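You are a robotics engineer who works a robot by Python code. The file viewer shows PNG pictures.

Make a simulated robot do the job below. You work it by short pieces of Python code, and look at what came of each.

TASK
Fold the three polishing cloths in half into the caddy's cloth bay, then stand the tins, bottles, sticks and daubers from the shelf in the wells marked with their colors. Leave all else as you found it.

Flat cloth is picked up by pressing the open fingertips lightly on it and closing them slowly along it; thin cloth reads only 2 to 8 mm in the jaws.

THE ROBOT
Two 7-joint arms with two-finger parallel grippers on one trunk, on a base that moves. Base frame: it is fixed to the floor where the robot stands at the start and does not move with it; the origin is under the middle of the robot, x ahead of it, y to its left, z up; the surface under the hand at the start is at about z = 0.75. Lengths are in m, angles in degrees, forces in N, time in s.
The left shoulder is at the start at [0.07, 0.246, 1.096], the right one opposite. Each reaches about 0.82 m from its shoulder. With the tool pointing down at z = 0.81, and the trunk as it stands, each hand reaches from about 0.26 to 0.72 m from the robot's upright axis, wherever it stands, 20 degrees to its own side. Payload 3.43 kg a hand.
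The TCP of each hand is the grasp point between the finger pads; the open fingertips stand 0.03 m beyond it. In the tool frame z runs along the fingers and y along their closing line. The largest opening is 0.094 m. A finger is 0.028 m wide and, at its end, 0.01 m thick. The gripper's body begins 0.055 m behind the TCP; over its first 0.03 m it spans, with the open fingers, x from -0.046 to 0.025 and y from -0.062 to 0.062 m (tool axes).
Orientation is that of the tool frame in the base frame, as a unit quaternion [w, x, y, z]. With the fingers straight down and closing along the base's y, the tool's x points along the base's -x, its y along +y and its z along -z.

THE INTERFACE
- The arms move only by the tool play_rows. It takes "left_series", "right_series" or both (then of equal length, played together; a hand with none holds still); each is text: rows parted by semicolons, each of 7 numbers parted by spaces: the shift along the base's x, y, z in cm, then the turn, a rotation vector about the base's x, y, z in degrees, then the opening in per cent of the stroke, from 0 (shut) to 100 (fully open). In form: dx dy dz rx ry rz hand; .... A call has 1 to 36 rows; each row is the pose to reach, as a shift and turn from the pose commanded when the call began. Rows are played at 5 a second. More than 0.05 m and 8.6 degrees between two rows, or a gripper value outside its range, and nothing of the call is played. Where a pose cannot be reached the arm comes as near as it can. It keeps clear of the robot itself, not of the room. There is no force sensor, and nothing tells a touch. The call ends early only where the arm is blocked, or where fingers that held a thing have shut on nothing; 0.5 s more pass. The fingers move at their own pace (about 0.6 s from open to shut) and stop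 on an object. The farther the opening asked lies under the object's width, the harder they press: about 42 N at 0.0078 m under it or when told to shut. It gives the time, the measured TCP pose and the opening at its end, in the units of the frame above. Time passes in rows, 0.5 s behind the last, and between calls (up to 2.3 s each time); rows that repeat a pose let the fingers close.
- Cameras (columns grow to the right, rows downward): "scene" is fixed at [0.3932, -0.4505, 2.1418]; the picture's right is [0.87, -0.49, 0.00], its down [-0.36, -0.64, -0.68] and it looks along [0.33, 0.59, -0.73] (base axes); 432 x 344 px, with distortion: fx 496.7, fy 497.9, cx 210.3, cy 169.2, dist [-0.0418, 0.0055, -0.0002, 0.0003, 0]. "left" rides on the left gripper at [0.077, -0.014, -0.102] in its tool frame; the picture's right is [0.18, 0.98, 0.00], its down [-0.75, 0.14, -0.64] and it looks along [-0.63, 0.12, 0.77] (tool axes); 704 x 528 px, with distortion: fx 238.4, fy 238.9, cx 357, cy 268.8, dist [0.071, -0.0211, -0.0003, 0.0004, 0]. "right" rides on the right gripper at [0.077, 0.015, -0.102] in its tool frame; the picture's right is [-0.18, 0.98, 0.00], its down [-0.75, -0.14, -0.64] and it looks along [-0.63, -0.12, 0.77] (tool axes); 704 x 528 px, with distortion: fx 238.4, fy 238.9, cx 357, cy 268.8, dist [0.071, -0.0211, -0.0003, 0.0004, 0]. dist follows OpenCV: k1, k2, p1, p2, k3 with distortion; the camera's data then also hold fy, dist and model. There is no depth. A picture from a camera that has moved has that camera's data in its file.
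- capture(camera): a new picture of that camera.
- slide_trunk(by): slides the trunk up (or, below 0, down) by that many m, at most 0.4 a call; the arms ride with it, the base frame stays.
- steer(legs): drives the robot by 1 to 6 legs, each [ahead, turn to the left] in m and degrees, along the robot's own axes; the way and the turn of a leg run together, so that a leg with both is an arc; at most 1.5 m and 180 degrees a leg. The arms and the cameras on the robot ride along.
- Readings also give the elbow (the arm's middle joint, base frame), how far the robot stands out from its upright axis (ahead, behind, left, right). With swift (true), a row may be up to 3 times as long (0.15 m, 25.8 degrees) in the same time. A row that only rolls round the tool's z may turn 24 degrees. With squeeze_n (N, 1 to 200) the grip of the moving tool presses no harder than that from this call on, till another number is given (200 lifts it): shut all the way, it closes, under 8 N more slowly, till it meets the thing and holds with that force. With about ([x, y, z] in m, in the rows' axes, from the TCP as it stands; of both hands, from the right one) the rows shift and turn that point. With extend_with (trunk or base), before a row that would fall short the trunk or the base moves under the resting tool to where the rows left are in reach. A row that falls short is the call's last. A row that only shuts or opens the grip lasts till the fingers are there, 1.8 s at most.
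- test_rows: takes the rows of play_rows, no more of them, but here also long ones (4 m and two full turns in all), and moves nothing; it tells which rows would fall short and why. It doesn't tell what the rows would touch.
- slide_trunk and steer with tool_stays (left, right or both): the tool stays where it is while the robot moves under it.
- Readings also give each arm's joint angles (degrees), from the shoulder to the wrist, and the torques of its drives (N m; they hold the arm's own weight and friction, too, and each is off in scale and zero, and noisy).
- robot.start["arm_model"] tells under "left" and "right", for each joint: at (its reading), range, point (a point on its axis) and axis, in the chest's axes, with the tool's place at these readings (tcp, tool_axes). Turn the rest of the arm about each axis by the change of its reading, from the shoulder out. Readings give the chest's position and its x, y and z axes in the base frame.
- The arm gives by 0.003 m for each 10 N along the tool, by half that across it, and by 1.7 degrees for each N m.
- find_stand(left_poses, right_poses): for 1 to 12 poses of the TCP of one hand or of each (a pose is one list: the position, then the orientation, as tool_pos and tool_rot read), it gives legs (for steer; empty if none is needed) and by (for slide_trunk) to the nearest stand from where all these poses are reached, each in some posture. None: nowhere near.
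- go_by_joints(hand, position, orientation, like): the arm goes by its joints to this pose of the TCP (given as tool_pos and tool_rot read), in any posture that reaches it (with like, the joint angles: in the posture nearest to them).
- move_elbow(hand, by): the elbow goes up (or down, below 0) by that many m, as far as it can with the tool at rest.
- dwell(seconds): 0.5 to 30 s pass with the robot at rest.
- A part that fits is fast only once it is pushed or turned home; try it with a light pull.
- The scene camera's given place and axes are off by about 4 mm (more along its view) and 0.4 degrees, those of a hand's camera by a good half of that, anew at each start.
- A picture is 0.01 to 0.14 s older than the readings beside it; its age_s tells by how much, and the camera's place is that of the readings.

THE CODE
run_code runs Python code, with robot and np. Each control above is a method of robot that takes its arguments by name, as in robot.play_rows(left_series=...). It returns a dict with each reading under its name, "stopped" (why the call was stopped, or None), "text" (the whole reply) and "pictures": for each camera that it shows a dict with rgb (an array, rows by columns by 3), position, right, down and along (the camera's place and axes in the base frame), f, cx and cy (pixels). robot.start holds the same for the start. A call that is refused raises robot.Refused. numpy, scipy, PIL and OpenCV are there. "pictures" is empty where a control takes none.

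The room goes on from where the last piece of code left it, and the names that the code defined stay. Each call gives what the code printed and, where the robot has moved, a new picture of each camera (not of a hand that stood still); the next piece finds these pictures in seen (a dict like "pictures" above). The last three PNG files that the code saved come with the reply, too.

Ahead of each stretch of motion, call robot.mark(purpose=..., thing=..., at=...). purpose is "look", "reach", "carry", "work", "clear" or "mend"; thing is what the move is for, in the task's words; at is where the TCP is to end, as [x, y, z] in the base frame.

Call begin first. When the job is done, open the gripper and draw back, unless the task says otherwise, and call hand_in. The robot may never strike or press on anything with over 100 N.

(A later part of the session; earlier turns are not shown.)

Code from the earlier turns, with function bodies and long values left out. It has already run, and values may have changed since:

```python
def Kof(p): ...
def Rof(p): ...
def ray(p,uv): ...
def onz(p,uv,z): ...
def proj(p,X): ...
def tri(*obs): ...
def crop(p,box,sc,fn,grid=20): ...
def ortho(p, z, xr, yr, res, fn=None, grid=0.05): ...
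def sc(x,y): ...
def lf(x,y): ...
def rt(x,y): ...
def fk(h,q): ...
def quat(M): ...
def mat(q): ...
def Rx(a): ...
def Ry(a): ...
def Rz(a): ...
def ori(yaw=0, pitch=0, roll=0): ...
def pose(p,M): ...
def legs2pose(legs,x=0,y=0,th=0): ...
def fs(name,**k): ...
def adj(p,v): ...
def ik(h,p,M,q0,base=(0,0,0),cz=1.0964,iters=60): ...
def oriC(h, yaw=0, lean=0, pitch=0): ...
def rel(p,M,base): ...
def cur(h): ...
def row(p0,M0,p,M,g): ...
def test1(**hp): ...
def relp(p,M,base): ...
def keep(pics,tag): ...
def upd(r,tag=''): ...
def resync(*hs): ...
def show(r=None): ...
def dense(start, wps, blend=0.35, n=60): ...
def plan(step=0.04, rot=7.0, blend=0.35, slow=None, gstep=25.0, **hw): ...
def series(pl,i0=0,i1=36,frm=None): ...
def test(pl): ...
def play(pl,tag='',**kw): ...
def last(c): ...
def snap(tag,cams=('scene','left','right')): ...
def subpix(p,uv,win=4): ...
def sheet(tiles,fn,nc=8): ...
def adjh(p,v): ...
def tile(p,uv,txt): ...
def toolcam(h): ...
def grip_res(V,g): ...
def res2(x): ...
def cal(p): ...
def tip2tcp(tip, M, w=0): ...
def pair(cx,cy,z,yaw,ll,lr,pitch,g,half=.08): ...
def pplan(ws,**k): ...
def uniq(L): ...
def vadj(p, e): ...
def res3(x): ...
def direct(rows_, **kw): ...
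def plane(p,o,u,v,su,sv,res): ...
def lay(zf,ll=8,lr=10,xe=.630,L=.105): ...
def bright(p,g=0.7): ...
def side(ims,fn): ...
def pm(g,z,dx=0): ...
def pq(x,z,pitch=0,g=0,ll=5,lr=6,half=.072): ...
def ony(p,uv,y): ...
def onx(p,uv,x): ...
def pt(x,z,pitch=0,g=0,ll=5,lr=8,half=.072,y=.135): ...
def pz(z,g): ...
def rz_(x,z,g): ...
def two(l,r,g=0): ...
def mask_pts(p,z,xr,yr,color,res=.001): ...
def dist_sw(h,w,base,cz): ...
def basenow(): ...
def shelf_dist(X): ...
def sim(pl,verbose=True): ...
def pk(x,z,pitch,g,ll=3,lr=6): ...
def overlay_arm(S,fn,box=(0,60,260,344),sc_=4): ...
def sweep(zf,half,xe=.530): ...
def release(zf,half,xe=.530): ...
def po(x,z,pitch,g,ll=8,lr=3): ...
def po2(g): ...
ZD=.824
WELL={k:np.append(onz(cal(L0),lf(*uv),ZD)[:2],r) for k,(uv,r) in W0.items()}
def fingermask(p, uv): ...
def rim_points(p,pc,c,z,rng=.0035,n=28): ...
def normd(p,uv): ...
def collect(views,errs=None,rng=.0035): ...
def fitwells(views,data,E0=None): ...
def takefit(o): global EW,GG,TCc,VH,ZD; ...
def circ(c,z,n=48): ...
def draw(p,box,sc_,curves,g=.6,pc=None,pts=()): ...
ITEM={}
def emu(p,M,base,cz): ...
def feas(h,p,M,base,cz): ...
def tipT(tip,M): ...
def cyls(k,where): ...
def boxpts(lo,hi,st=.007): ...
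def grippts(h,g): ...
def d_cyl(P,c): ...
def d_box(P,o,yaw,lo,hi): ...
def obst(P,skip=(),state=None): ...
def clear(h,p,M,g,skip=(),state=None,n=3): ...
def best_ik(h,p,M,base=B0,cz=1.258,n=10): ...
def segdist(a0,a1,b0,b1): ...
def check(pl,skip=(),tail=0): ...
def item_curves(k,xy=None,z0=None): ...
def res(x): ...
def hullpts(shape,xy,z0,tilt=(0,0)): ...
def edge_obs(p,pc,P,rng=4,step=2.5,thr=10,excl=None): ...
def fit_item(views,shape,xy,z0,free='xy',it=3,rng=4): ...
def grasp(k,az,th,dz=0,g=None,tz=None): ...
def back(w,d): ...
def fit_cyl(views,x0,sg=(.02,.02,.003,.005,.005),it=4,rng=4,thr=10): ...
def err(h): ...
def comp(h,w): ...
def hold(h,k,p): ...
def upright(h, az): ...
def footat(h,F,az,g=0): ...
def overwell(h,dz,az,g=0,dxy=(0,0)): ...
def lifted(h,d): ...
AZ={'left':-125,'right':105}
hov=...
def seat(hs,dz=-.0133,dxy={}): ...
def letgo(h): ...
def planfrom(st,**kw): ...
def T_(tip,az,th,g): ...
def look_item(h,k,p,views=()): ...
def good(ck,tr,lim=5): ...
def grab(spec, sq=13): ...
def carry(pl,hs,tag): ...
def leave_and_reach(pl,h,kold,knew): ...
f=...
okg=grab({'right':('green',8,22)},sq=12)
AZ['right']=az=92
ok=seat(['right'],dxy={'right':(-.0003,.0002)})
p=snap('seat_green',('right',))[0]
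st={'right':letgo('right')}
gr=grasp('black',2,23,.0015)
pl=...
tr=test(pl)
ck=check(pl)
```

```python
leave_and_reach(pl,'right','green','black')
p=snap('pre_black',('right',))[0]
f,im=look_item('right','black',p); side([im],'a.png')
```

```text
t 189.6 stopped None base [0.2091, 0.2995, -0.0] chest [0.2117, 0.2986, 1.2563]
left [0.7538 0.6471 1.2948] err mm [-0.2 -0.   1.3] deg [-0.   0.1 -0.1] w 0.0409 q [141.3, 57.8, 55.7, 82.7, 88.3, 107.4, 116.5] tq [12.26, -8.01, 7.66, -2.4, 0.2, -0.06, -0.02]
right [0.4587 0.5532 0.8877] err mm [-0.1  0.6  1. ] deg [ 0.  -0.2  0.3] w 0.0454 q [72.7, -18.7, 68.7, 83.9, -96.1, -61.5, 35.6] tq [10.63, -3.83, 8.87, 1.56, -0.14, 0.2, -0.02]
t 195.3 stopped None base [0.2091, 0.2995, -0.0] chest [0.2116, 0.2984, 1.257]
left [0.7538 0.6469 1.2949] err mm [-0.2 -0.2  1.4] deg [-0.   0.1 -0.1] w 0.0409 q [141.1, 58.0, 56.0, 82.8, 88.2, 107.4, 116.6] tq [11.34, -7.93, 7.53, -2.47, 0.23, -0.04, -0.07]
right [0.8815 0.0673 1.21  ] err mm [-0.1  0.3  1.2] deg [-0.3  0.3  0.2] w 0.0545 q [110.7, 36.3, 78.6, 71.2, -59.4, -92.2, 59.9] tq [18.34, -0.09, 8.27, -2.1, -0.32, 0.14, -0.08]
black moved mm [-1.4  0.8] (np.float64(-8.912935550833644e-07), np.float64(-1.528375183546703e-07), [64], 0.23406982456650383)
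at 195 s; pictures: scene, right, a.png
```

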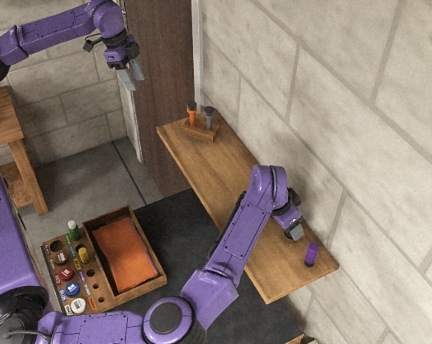

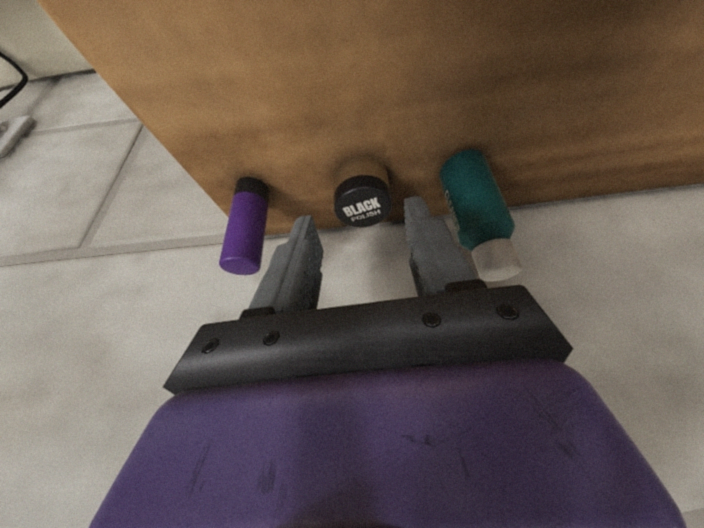

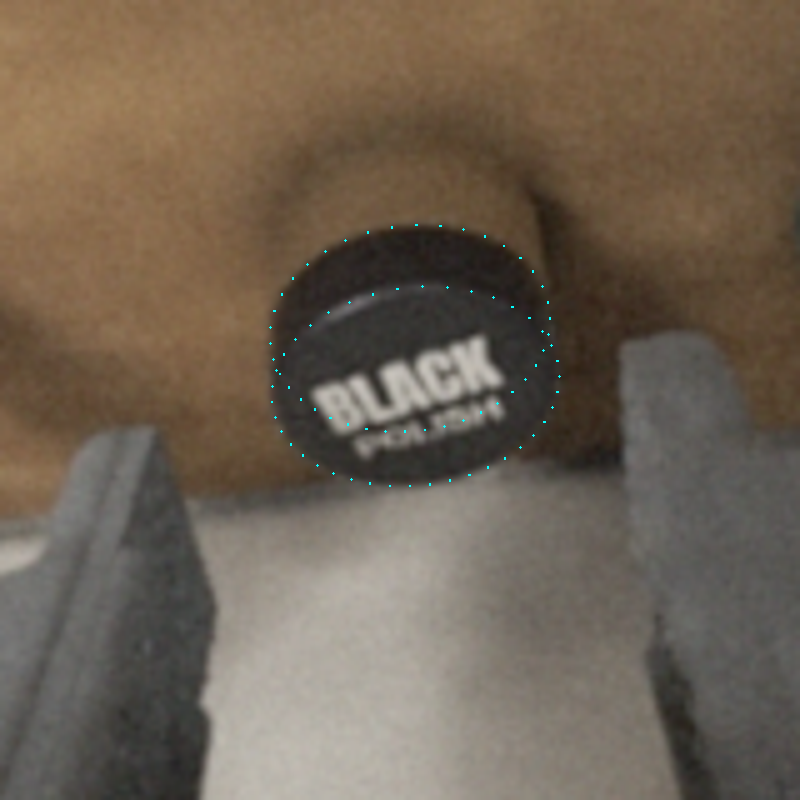

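```python
ITEM['black'][:2]=f[0]
okg=grab({'right':('black',2,23,.0015)}); print(okg)
for az in (97,100):
  for v1,v2 in (([.50,.37,.95],(.002,-.055,.06)),([.49,.38,.955],(.002,-.04,.06))):
    AZ['right']=az
    pl=plan(right=[lifted('right',[-.014,0,.032]),footat('right',[.71,.09,1.155],8),footat('right',v1,82),overwell('right',v2[2],az,dxy=v2[:2]),overwell('right',.008,az)],step=.042,rot=7.5,slow=[.5,1,1,.8,.4])
    print(az,test(pl)); ck=check(pl)
```

```text
t 197.8 stopped None base [0.2091, 0.2995, -0.0] chest [0.2116, 0.2982, 1.2563]
left [0.7538 0.6467 1.2949] err mm [-0.2 -0.4  1.4] deg [-0.   0.1 -0.1] w 0.0409 q [141.1, 57.9, 56.0, 82.7, 88.2, 107.5, 116.5] tq [11.64, -7.12, 7.59, -2.4, 0.17, -0.1, -0.03]
right [0.8945 0.0685 1.1764] err mm [0.6 0.4 1. ] deg [-0.3  0.3  0. ] w 0.041 q [106.8, 35.0, 78.8, 69.0, -62.9, -88.3, 58.0] tq [18.92, -1.25, 8.34, -2.14, -0.13, 0.0, -0.12]
black foot in tool [ 0.0082 -0.0004  0.0491] fit (array([0.9059, 0.0683]), np.float64(2.355485124891786e-06), np.float64(6.778778652073038e-07), [49], 0.2417888004542874) axis offset at tip level [ 0.0002 -0.0005  0.03  ]
True
97 (28, 'every row is in reach')
  right ([('held-shelf', 5, 0), ('held-brown', 7, 25), ('held-deck', 8, 27), ('shelf', 21, 0)], 'ikerr', 0.0001, 'dq', 12, [70.0, -21.0, 66.0, 90.0, -103.0, -62.0, 41.0])
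  arms (0.232, 23)
97 (27, 'every row is in reach')
  right ([('held-shelf', 5, 0), ('held-deck', 8, 26), ('held-brown', 10, 24), ('held-lip', 20, 5)], 'ikerr', 0.0001, 'dq', 12, [70.0, -21.0, 66.0, 90.0, -102.0, -62.0, 41.0])
  arms (0.227, 22)
100 (28, 'every row is in reach')
  right ([('held-shelf', 5, 0), ('held-brown', 7, 25), ('held-deck', 8, 27), ('shelf', 21, 0)], 'ikerr', 0.0001, 'dq', 12, [70.0, -20.0, 66.0, 89.0, -101.0, -62.0, 36.0])
  arms (0.234, 23)
100 (27, 'every row is in reach')
  right ([('held-shelf', 5, 0), ('held-deck', 8, 26), ('held-brown', 10, 24), ('held-lip', 20, 5)], 'ikerr', 0.0001, 'dq', 12, [70.0, -21.0, 66.0, 89.0, -101.0, -61.0, 37.0])
  arms (0.229, 22)
at 198 s; pictures: scene, right, b.png
```

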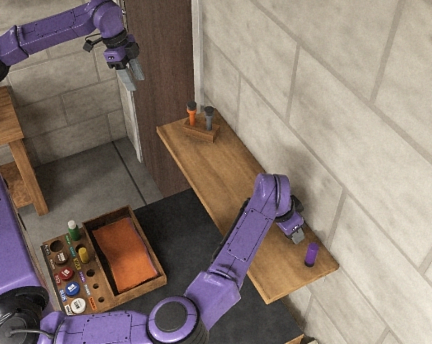

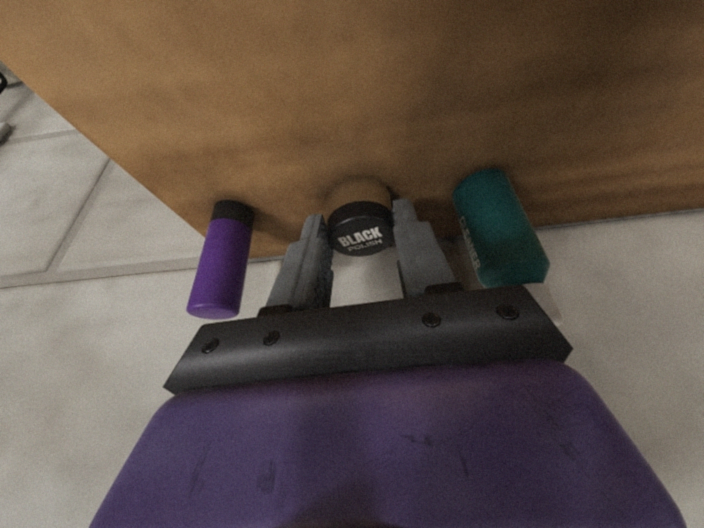

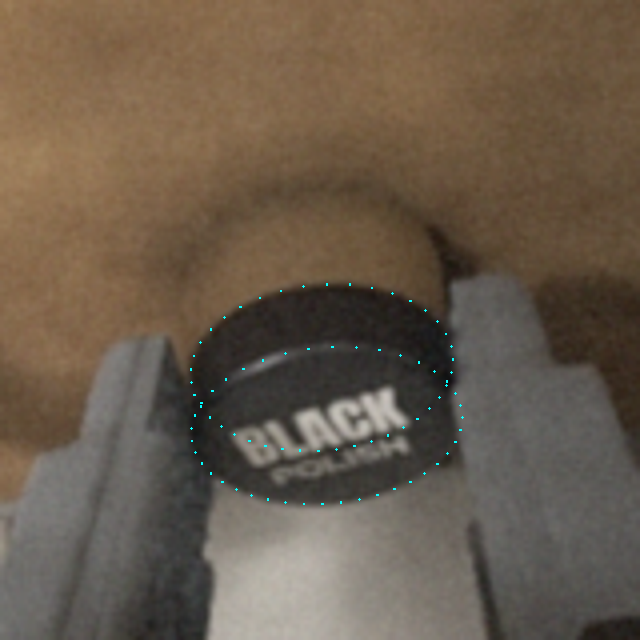

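```python
AZ['right']=az=99
wp=[lifted('right',[-.014,0,.032]),footat('right',[.71,.09,1.155],8),footat('right',[.49,.385,.955],82),overwell('right',.06,az,dxy=(.002,-.033)),overwell('right',.008,az,dxy=(-.0008,.0004))]
t2=test(plan(right=wp+[overwell('right',-.016,az,dxy=(-.002,.001))],step=.042,rot=7.5,slow=[.5,1,1,.8,.4,.3])); print(t2)
pl=plan(right=wp,step=.042,rot=7.5,slow=[.5,1,1,.8,.4])
if 'every' in t2[1]: ps=carry(pl,('right',),'hov_black')
```

```text
(29, 'every row is in reach')
(27, 'every row is in reach')
  right ([('held-shelf', 5, 0), ('held-deck', 8, 26), ('held-brown', 12, 24), ('held-lip', 21, 5)], 'ikerr', 0.0001, 'dq', 12, [70.0, -21.0, 66.0, 89.0, -101.0, -61.0, 38.0])
  arms (0.225, 22)
t 203.9 stopped None base [0.2091, 0.2995, -0.0] chest [0.2117, 0.2987, 1.2564]
left [0.7539 0.6472 1.2947] err mm [-0.1  0.1  1.2] deg [-0.   0.1 -0.1] w 0.0409 q [141.1, 57.9, 56.0, 82.7, 88.2, 107.5, 116.5] tq [11.74, -6.98, 7.37, -2.14, 0.19, -0.07, -0.07]
right [0.3943 0.5492 0.8803] err mm [0.2 0.2 1.2] deg [-0.2 -0.2 -0.1] w 0.041 q [66.4, -19.3, 68.3, 89.6, -102.8, -65.8, 37.7] tq [8.37, -5.18, 8.81, 2.92, -0.18, 0.29, -0.07]
right black foot-well mm [-0.5  0.5  9.2]
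at 204 s; pictures: scene, right, a.png
```

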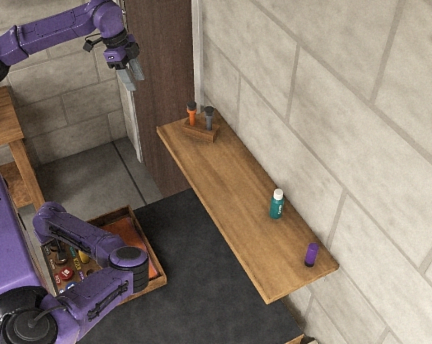

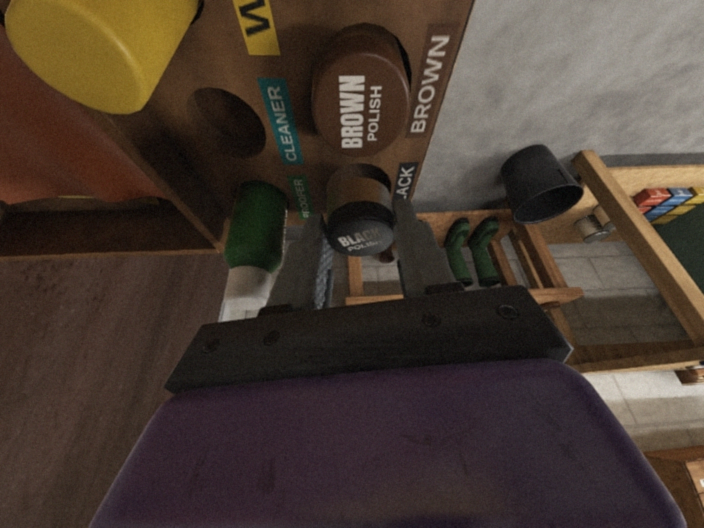

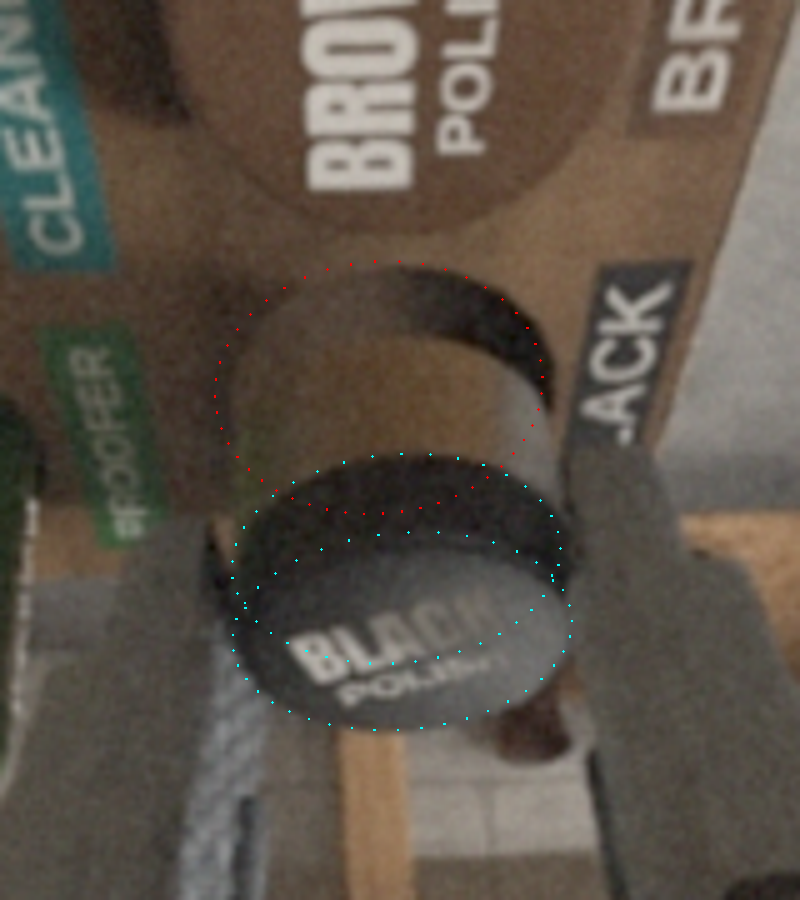

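```python
ok=seat(['right'],dxy={'right':(-.0011,.0005)}); print(ok)
p=snap('seat_black',('right',))[0]
side([hov('right',p)],'a.png')
s_=letgo('right'); st={'right':(s_[0],s_[1],52)}
gr=grasp('teal',8,22)
for w1 in ([.394,.535,.905],[.393,.545,.91]):
    pl=planfrom(st,right=[T_(w1,97,23,52),T_([.52,.41,1.01],74,22,52),T_([.74,.16,1.235],14,22,48),back(gr,.095),back(gr,.05)],step=.042,rot=7.5,slow=[.55,1,1,1,.6],blend=[.25,.4,.4,.35])
    tr=test(pl); print(tr); ck=check(pl); print(good(ck,tr))
```

```text
t 205.6 stopped None base [0.2091, 0.2995, -0.0] chest [0.2117, 0.2986, 1.2557]
left [0.7538 0.647  1.2948] err mm [-0.2 -0.1  1.3] deg [-0.   0.1 -0.1] w 0.0409 q [141.1, 57.8, 56.0, 82.6, 88.2, 107.6, 116.5] tq [12.04, -7.44, 7.82, -2.41, 0.2, -0.09, -0.06]
right [0.3941 0.5497 0.8575] err mm [0.4 0.8 0.9] deg [-0.2 -0.1 -0.1] w 0.041 q [60.7, -18.4, 68.2, 86.6, -106.6, -66.2, 35.1] tq [8.19, -6.62, 8.72, 3.31, -0.23, 0.31, -0.12]
right extra give mm [ 0.3  0.6 -0.3]
True
right black foot-well mm [ -0.7   0.9 -13.6]
(26, 'every row is in reach')
  right ([('deck', 1, 0), ('black', 2, 1), ('green', 10, 0), ('teal', 18, 25)], 'ikerr', 0.0001, 'dq', 12, [106.0, 26.0, 93.0, 63.0, -59.0, -105.0, 63.0])
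  arms (0.221, 5)
False
(26, 'every row is in reach')
  right ([('deck', 1, 0), ('black', 2, 1), ('green', 10, 0), ('teal', 18, 25)], 'ikerr', 0.0001, 'dq', 13, [106.0, 26.0, 94.0, 63.0, -60.0, -105.0, 63.0])
  arms (0.213, 5)
False
at 206 s; pictures: scene, right, a.png
```

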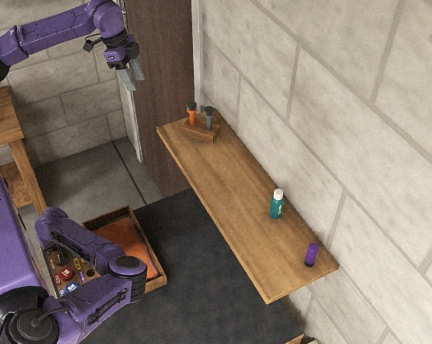

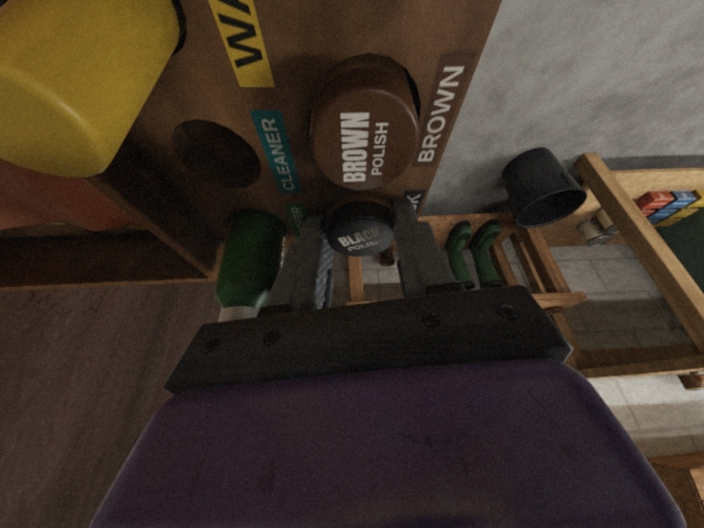

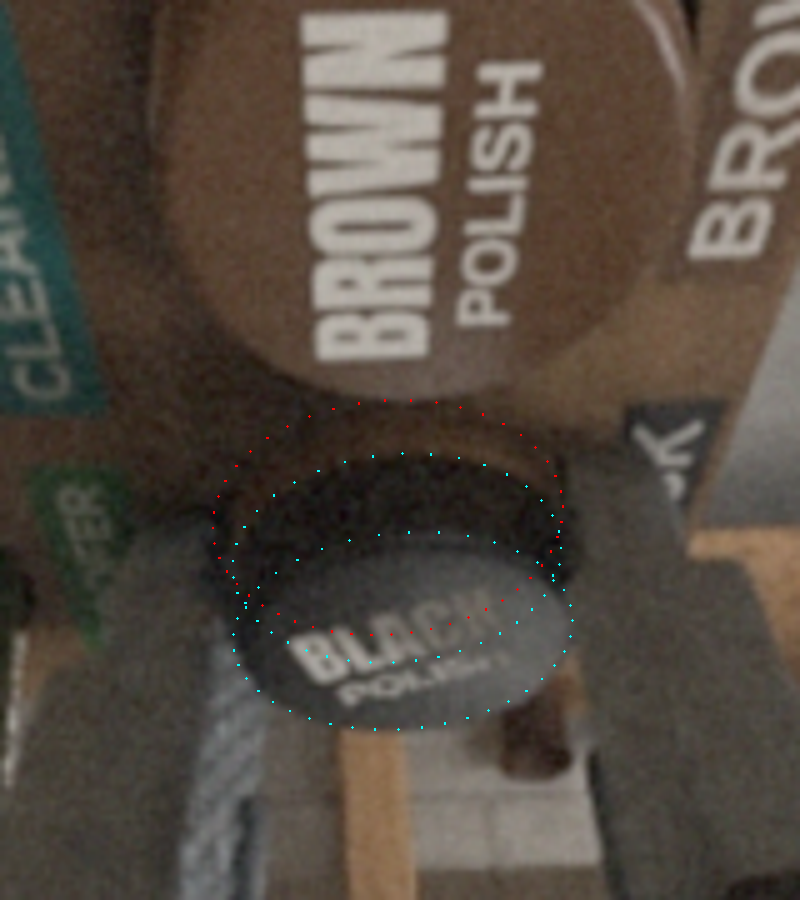

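```python
st={'right':(s_[0],s_[1],54)}
pl=planfrom(st,right=[T_([.3945,.535,.905],99,23,54),T_([.52,.41,1.01],74,22,52),T_([.74,.16,1.235],14,22,48),back(gr,.095),back(gr,.05)],step=.042,rot=7.5,slow=[.55,1,1,1,.6],blend=[.25,.4,.4,.35])
tr=test(pl); print(tr); ck=check(pl)
c=ck['right'][0]
if 'every' in tr[1] and all(x[1]>=8 or (x[0] in('deck','black') and x[1]>=1) for x in c):
    leave_and_reach(pl,'right','black','teal')
    p=snap('pre_teal',('right',))[0]
    f,im=look_item('right','teal',p); side([im],'a.png')
```

```text
(25, 'every row is in reach')
  right ([('deck', 1, 0), ('black', 3, 1), ('green', 9, 0), ('teal', 18, 24)], 'ikerr', 0.0001, 'dq', 13, [106.0, 26.0, 93.0, 63.0, -59.0, -105.0, 63.0])
  arms (0.222, 4)
t 206.1 stopped None base [0.2091, 0.2995, -0.0] chest [0.2116, 0.2985, 1.2557]
left [0.7538 0.647  1.2948] err mm [-0.2 -0.1  1.3] deg [-0.   0.1 -0.1] w 0.0409 q [141.1, 57.8, 56.0, 82.6, 88.2, 107.6, 116.5] tq [11.91, -7.18, 7.74, -2.43, 0.19, 0.0, -0.04]
right [0.3937 0.5491 0.8573] err mm [0.  0.2 0.7] deg [-0.2 -0.1 -0.1] w 0.0509 q [60.7, -18.3, 68.2, 86.8, -106.6, -66.2, 35.2] tq [8.88, -5.47, 8.77, 3.32, -0.12, 0.12, -0.06]
t 211.5 stopped None base [0.2091, 0.2995, -0.0] chest [0.2118, 0.2985, 1.2562]
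left [0.7539 0.647  1.2948] err mm [-0.1 -0.1  1.3] deg [-0.   0.1 -0.1] w 0.0409 q [141.1, 57.9, 56.0, 82.7, 88.2, 107.5, 116.5] tq [11.42, -7.86, 7.71, -2.2, 0.25, -0.07, -0.06]
right [0.8819 0.1406 1.2533] err mm [0.5 0.6 1.1] deg [-0.3  0.2 -0.1] w 0.045 q [107.0, 25.6, 92.0, 62.9, -58.7, -104.5, 62.5] tq [18.7, 0.48, 7.7, -0.42, -0.35, 0.15, -0.11]
teal moved mm [-0.7  1. ] (np.float64(5.261104927697075e-07), np.float64(-2.0187325847319038e-08), [79], 0.3321313368827532)
at 211 s; pictures: scene, right, a.png
```

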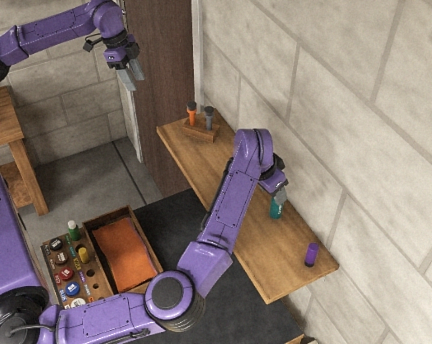

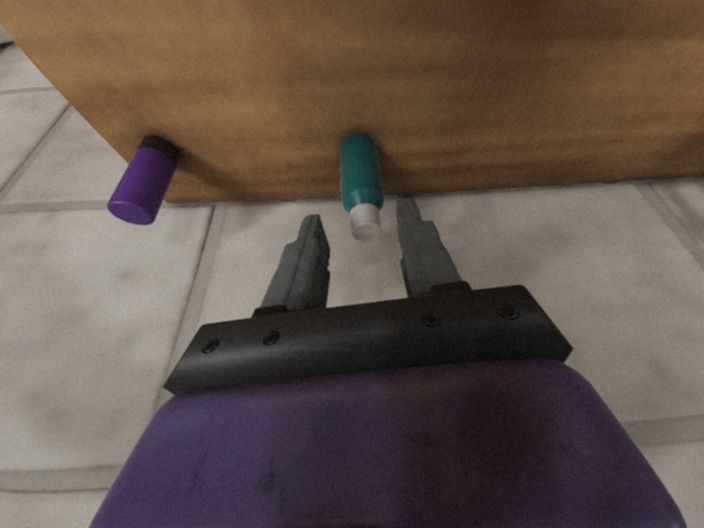

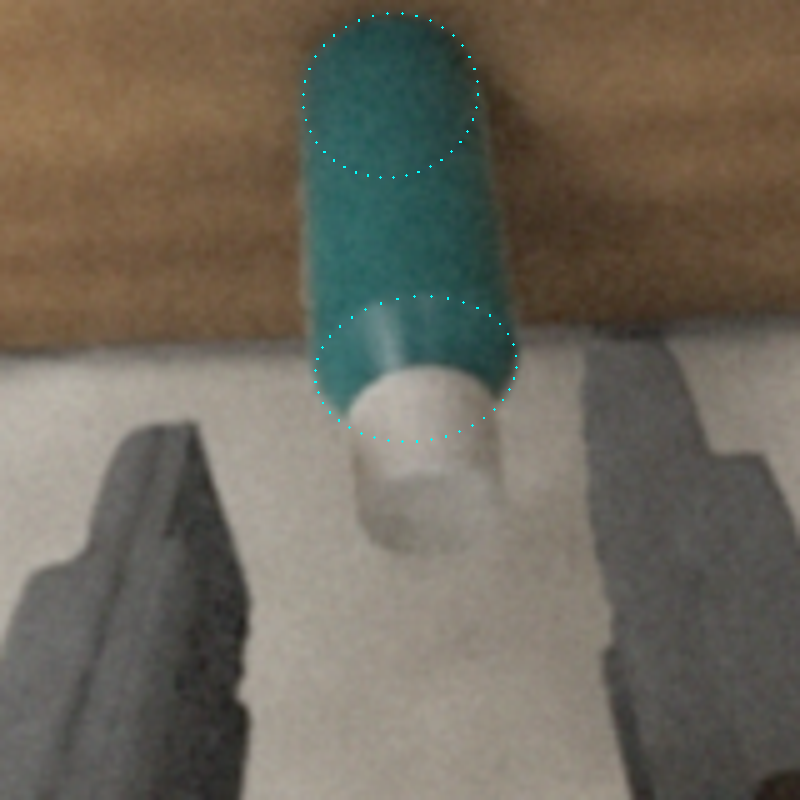

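```python
ITEM['teal'][:2]=f[0]
if grab({'right':('teal',8,22)},sq=12):
    AZ['right']=az=90
    wp=[lifted('right',[-.012,0,.03]),footat('right',[.70,.18,1.15],18),footat('right',[.56,.43,.95],76),overwell('right',.066,az,dxy=(.006,-.003)),overwell('right',.008,az,dxy=(-.0005,.0003))]
    pl=plan(right=wp,step=.042,rot=7.5,slow=[.5,1,1,.8,.45])
    print(test(pl)); ck=check(pl)
    e=overwell('right',-.0133,az); print(clear('right',e[0],e[1],48,n=4))
```

```text
t 214.4 stopped None base [0.2091, 0.2995, -0.0] chest [0.2117, 0.2985, 1.2562]
left [0.7539 0.647  1.2948] err mm [-0.1 -0.1  1.3] deg [-0.   0.1 -0.1] w 0.0409 q [141.1, 57.9, 56.0, 82.7, 88.2, 107.6, 116.5] tq [11.96, -7.76, 8.0, -2.44, 0.18, -0.16, 0.0]
right [0.8989 0.1434 1.2061] err mm [0.2 0.4 1.4] deg [-0.3  0.1  0. ] w 0.0306 q [102.3, 24.4, 91.3, 61.1, -63.9, -98.4, 59.2] tq [20.0, 0.73, 7.83, -0.35, -0.2, 0.02, -0.08]
teal foot in tool [ 0.0185 -0.0006  0.0767] fit (array([0.9103, 0.1441]), np.float64(8.843826671749987e-07), np.float64(1.9996198842005932e-07), [55], 0.2941092509959162) axis offset at tip level [-0.0002 -0.0008  0.03  ]
(23, 'every row is in reach')
  right ([('held-shelf', 5, 0), ('held-deck', 8, 22), ('held-bay', 17, 20), ('held-lip', 18, 5)], 'ikerr', 0.0001, 'dq', 12, [69.0, -7.0, 75.0, 99.0, -102.0, -72.0, 43.0])
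  arms (0.249, 19)
[('bay', 8), ('brown', 19), ('yellow', 22), ('green', 27)]
at 214 s; pictures: scene, right, b.png
```

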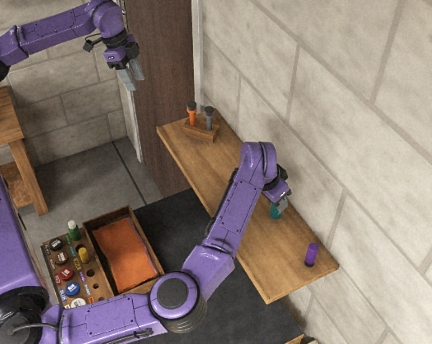

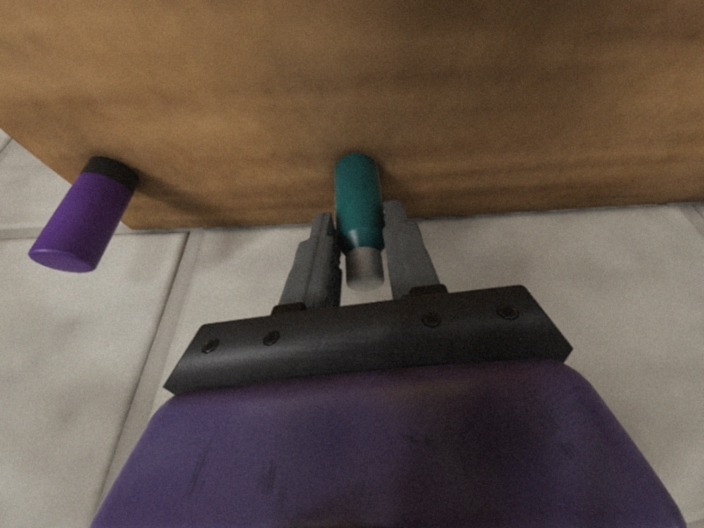

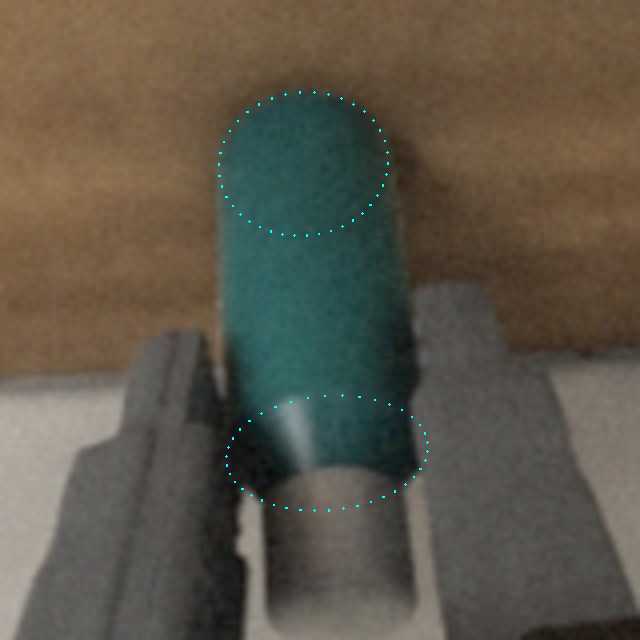

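```python
ps=carry(pl,('right',),'hov_teal')
```

```text
(23, 'every row is in reach')
  right ([('held-shelf', 5, 0), ('held-deck', 8, 22), ('held-bay', 17, 20), ('held-lip', 18, 5)], 'ikerr', 0.0001, 'dq', 12, [69.0, -7.0, 75.0, 99.0, -102.0, -72.0, 43.0])
  arms (0.249, 19)
t 219.6 stopped None base [0.2091, 0.2995, -0.0] chest [0.2117, 0.2985, 1.2567]
left [0.7539 0.647  1.2947] err mm [-0.1 -0.1  1.2] deg [-0.   0.1 -0.1] w 0.0409 q [141.1, 57.9, 56.0, 82.8, 88.2, 107.5, 116.6] tq [11.76, -7.58, 7.59, -2.5, 0.16, -0.02, -0.08]
right [0.4567 0.5033 0.9103] err mm [0.  0.5 1.5] deg [-0.2  0.  -0.1] w 0.0306 q [68.9, -7.0, 74.8, 98.8, -101.3, -72.5, 43.2] tq [10.56, -3.48, 9.37, 2.58, -0.18, 0.21, -0.08]
right teal foot-well mm [-0.5  0.5  9.5]
at 220 s; pictures: scene, right, a.png
```

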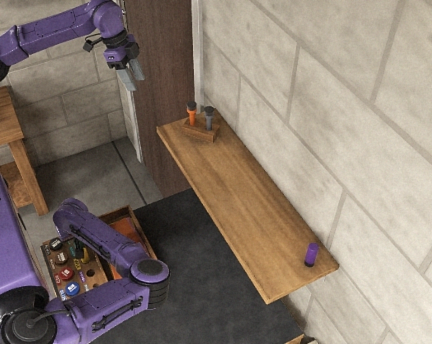

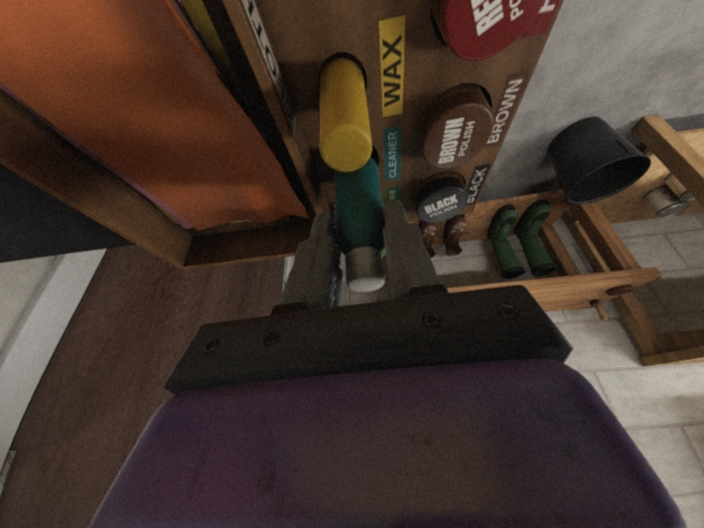

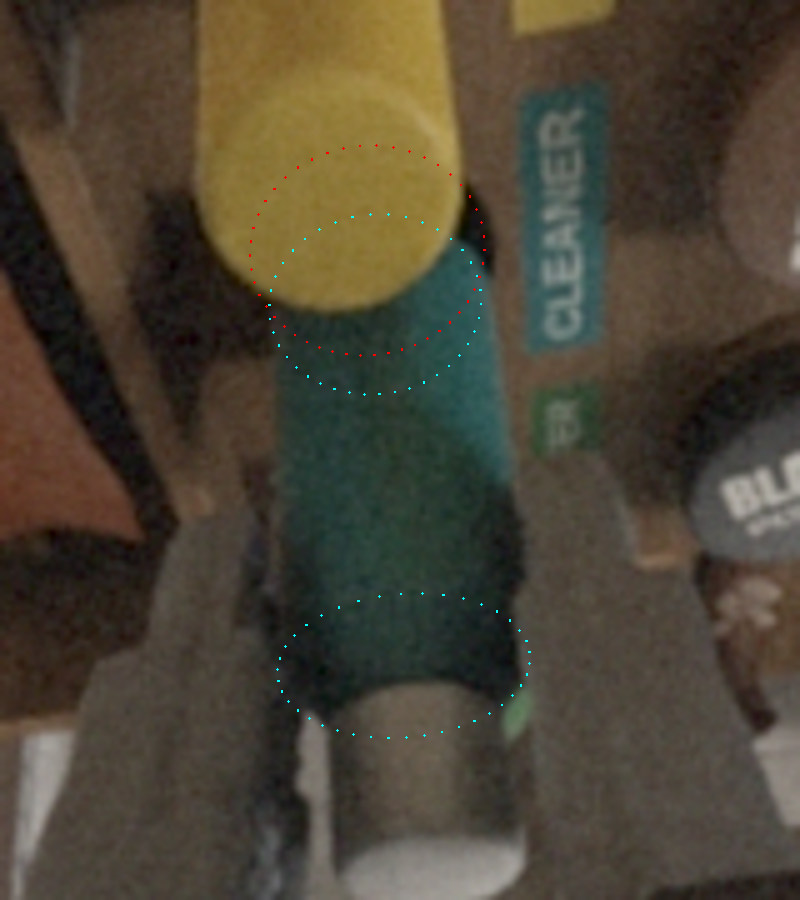

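```python
ok=seat(['right'],dxy={'right':(-.0006,.0003)}); print(ok)
p=snap('seat_teal',('right',))[0]
side([hov('right',p)],'a.png')
st={'right':letgo('right')}
gr=grasp('purple',0,19)
pl=planfrom(st,right=[back(st['right'],.066),T_([.55,.36,1.01],70,21,44),T_([.74,.02,1.22],6,19,40),back(gr,.085),back(gr,.04)],step=.042,rot=7.5,slow=[.55,1,1,1,.6],blend=[.25,.4,.4,.35])
tr=test(pl); print(tr); ck=check(pl); print(good(ck,tr))
w=WELL['purple']
for az in (80,90,100):
    pl2=planfrom(st,right=[back(st['right'],.08),T_([w[0]+.02,w[1]-.01,ZD+.12],az,19,40),T_([w[0],w[1],ZD+.046+.01],az,19,40),T_([w[0]-.002,w[1]+.002,ZD+.046-.016],az,19,40)],step=.03)
    t_=test(pl2); e=pl2['right'][-1]
    print(az,t_[1][:130],clear('right',e[0],e[1],40,n=3))
```

```text
t 221.2 stopped None base [0.2091, 0.2995, -0.0] chest [0.2117, 0.2986, 1.2561]
left [0.7539 0.6471 1.2948] err mm [-0.1 -0.   1.3] deg [-0.   0.1 -0.1] w 0.0409 q [141.1, 57.9, 56.0, 82.7, 88.2, 107.6, 116.5] tq [11.95, -7.44, 7.36, -2.34, 0.15, -0.09, 0.02]
right [0.4566 0.503  0.8869] err mm [0.1 0.6 0.9] deg [-0.2  0.1 -0.2] w 0.0306 q [66.5, -7.1, 72.9, 96.5, -104.2, -70.2, 41.7] tq [10.01, -4.58, 9.08, 2.9, -0.19, 0.23, -0.07]
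right extra give mm [ 0.   0.2 -0.6]
True
right teal foot-well mm [ -0.6   0.2 -13.9]
(25, 'every row is in reach')
  right ([('teal', 6, 0), ('bay', 6, 0), ('brown', 18, 0), ('purple', 19, 24)], 'ikerr', 0.0001, 'dq', 13, [106.0, 41.0, 91.0, 64.0, -57.0, -108.0, 57.0])
  arms (0.262, 3)
True
80 every row is in reach [('bay', 6), ('red', 23), ('blue', 24)]
90 every row is in reach [('bay', 4), ('blue', 22), ('red', 24)]
100 every row is in reach [('bay', 2), ('yellow', 22), ('blue', 23)]
at 221 s; pictures: scene, right, a.png
```

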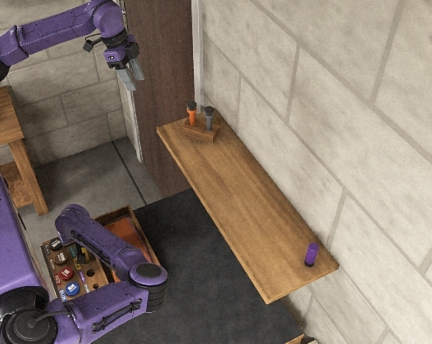

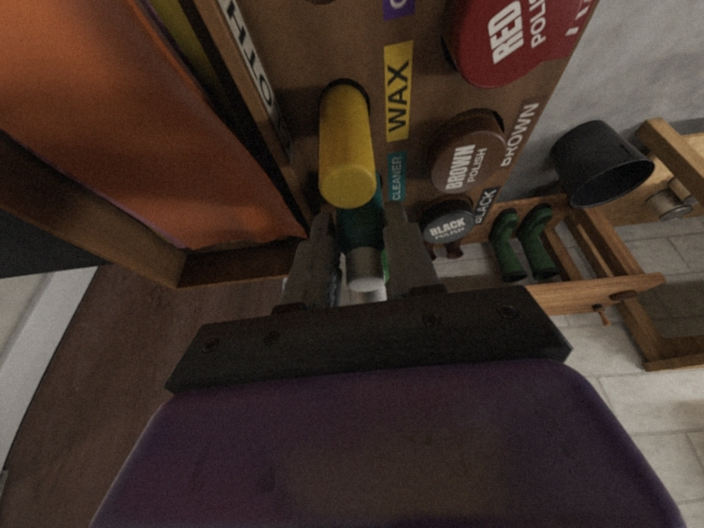

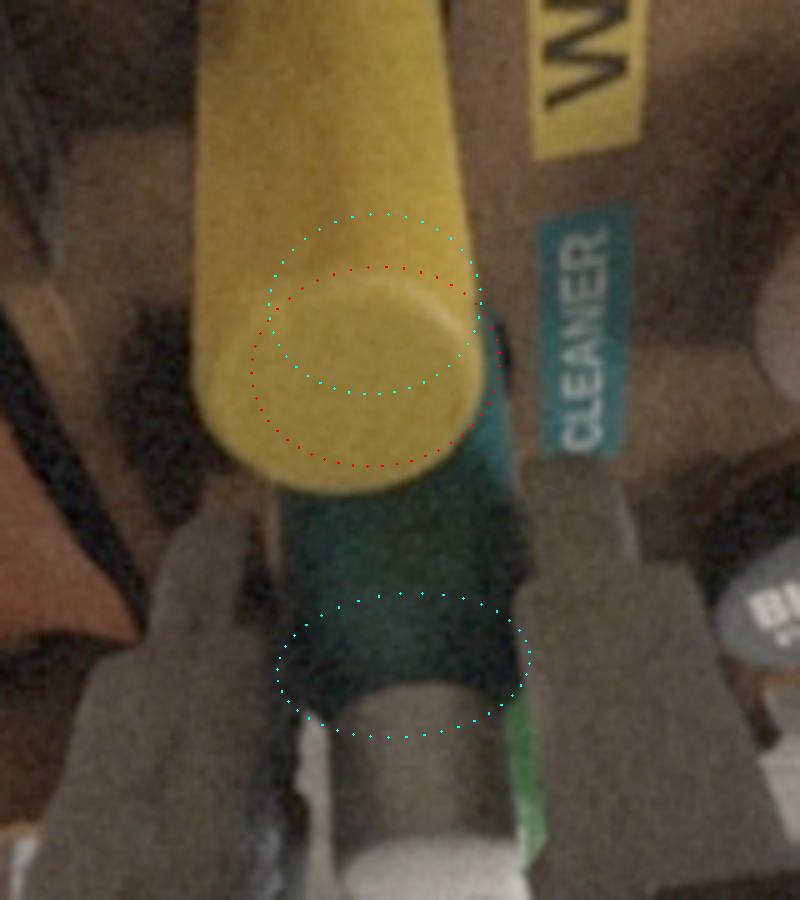

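```python
gr=grasp('purple',0,19,.002)
pl=planfrom(st,right=[back(st['right'],.066),T_([.55,.36,1.01],70,21,44),T_([.74,.02,1.225],6,19,40),back(gr,.08),back(gr,.04)],step=.042,rot=7.5,slow=[.55,1,1,1,.55],blend=[.25,.4,.4,.35])
tr=test(pl); print(tr); ck=check(pl)
if good(ck,tr):
    leave_and_reach(pl,'right','teal','purple')
    p=snap('pre_purple',('right',))[0]
    f,im=look_item('right','purple',p); side([im],'a.png')
```

```text
(25, 'every row is in reach')
  right ([('teal', 6, 0), ('bay', 6, 0), ('brown', 18, 0), ('purple', 20, 24)], 'ikerr', 0.0001, 'dq', 13, [107.0, 41.0, 91.0, 63.0, -57.0, -108.0, 57.0])
  arms (0.262, 3)
t 221.8 stopped None base [0.2091, 0.2995, -0.0] chest [0.2117, 0.2986, 1.2561]
left [0.7538 0.6471 1.2948] err mm [-0.2 -0.   1.3] deg [-0.   0.1 -0.1] w 0.0409 q [141.1, 57.9, 56.0, 82.7, 88.2, 107.6, 116.5] tq [11.74, -7.67, 7.88, -2.37, 0.19, 0.01, -0.04]
right [0.4567 0.5033 0.8866] err mm [0.2 0.9 0.6] deg [-0.2  0.1 -0.2] w 0.0454 q [66.5, -7.2, 72.9, 96.3, -104.2, -70.2, 41.7] tq [10.65, -4.11, 8.72, 2.89, -0.17, 0.2, -0.08]
t 227.2 stopped None base [0.2091, 0.2995, -0.0] chest [0.2117, 0.2984, 1.2563]
left [0.7539 0.647  1.2948] err mm [-0.1 -0.1  1.3] deg [-0.   0.1 -0.1] w 0.0409 q [141.1, 57.9, 56.0, 82.7, 88.2, 107.5, 116.5] tq [11.75, -8.34, 7.47, -2.51, 0.17, -0.09, -0.12]
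right [ 0.8765 -0.0144  1.2439] err mm [0.2 0.  1.7] deg [ 0.   0.1 -0.1] w 0.0395 q [107.8, 40.6, 89.2, 63.2, -56.0, -107.1, 56.6] tq [17.74, -1.44, 7.9, -0.61, -0.24, 0.12, -0.08]
purple moved mm [-0.   1.1] (np.float64(2.0300597924441562e-06), np.float64(1.4578722469309506e-07), [82], 0.2735251743018807)
at 227 s; pictures: scene, right, a.png
```

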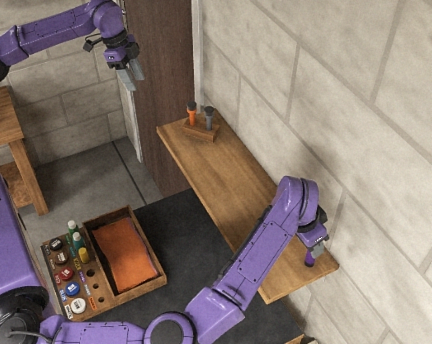

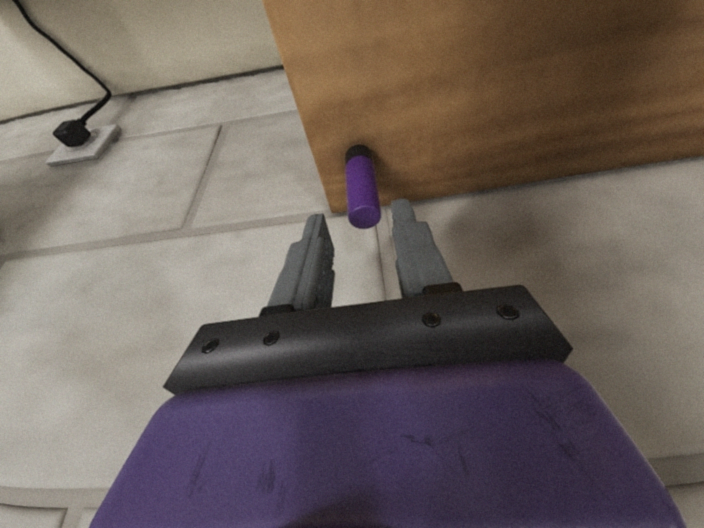

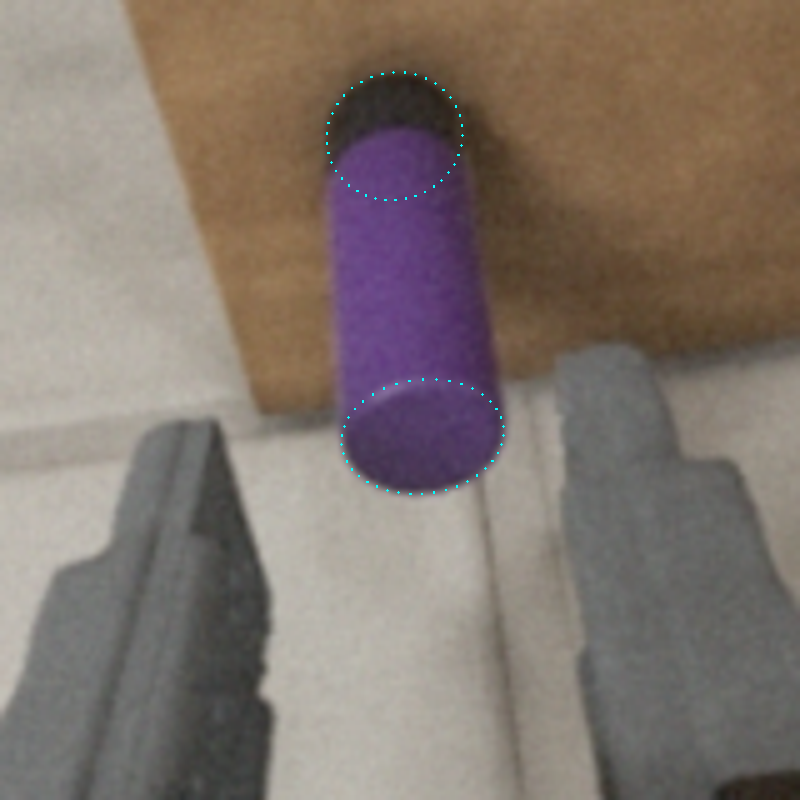

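```python
ITEM['purple'][:2]=f[0]
if grab({'right':('purple',0,19,.002)},sq=12):
    AZ['right']=az=85
    wp=[lifted('right',[-.012,0,.03]),footat('right',[.70,.04,1.15],8),footat('right',[.54,.30,.94],70),overwell('right',.056,az,dxy=(.004,-.012)),overwell('right',.008,az,dxy=(-.0005,.0003))]
    pl=plan(right=wp,step=.042,rot=7.5,slow=[.5,1,1,.8,.45])
    e=overwell('right',-.0133,az); print(clear('right',e[0],e[1],40,n=4))
    ps=carry(pl,('right',),'hov_purple')
```

```text
t 229.8 stopped None base [0.2091, 0.2995, -0.0] chest [0.2116, 0.2983, 1.2562]
left [0.7538 0.6468 1.2949] err mm [-0.2 -0.3  1.4] deg [-0.   0.1 -0.1] w 0.0409 q [141.1, 57.9, 56.0, 82.7, 88.2, 107.6, 116.5] tq [11.82, -7.44, 7.63, -2.29, 0.21, -0.11, -0.03]
right [ 0.8896 -0.0128  1.2034] err mm [0.5 0.5 0.7] deg [ 0.  -0.  -0.1] w 0.023 q [103.1, 40.0, 90.0, 62.4, -60.6, -101.9, 54.1] tq [18.33, -1.52, 7.97, -0.86, -0.17, 0.1, -0.02]
purple foot in tool [ 0.0155 -0.0009  0.0744] fit (array([ 0.8991, -0.0137]), np.float64(1.872647378557072e-06), np.float64(6.62195741581129e-07), [49], 0.21969965001801486) axis offset at tip level [ 0.0002 -0.0009  0.03  ]
[('bay', 6), ('blue', 25), ('red', 27), ('yellow', 28)]
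(24, 'every row is in reach')
  right ([('held-shelf', 6, 0), ('held-deck', 8, 23), ('held-lip', 18, 5), ('held-bay', 20, 21)], 'ikerr', 0.0001, 'dq', 13, [70.0, 9.0, 72.0, 117.0, -106.0, -76.0, 52.0])
  arms (0.301, 20)
t 235.2 stopped None base [0.2091, 0.2995, -0.0] chest [0.2117, 0.2984, 1.2568]
left [0.7538 0.6469 1.2949] err mm [-0.2 -0.2  1.4] deg [-0.   0.1 -0.1] w 0.0409 q [141.1, 57.9, 56.0, 82.8, 88.2, 107.4, 116.6] tq [11.71, -7.36, 7.93, -2.54, 0.1, -0.09, 0.01]
right [0.4521 0.4057 0.907 ] err mm [ 0.2 -0.   0.9] deg [-0.2  0.  -0. ] w 0.023 q [69.6, 9.6, 72.6, 117.4, -105.4, -77.3, 52.4] tq [10.58, -2.12, 8.32, 3.62, -0.24, 0.09, -0.03]
right purple foot-well mm [-0.3 -0.   8.9]
at 235 s; pictures: scene, right, b.png, a.png
```

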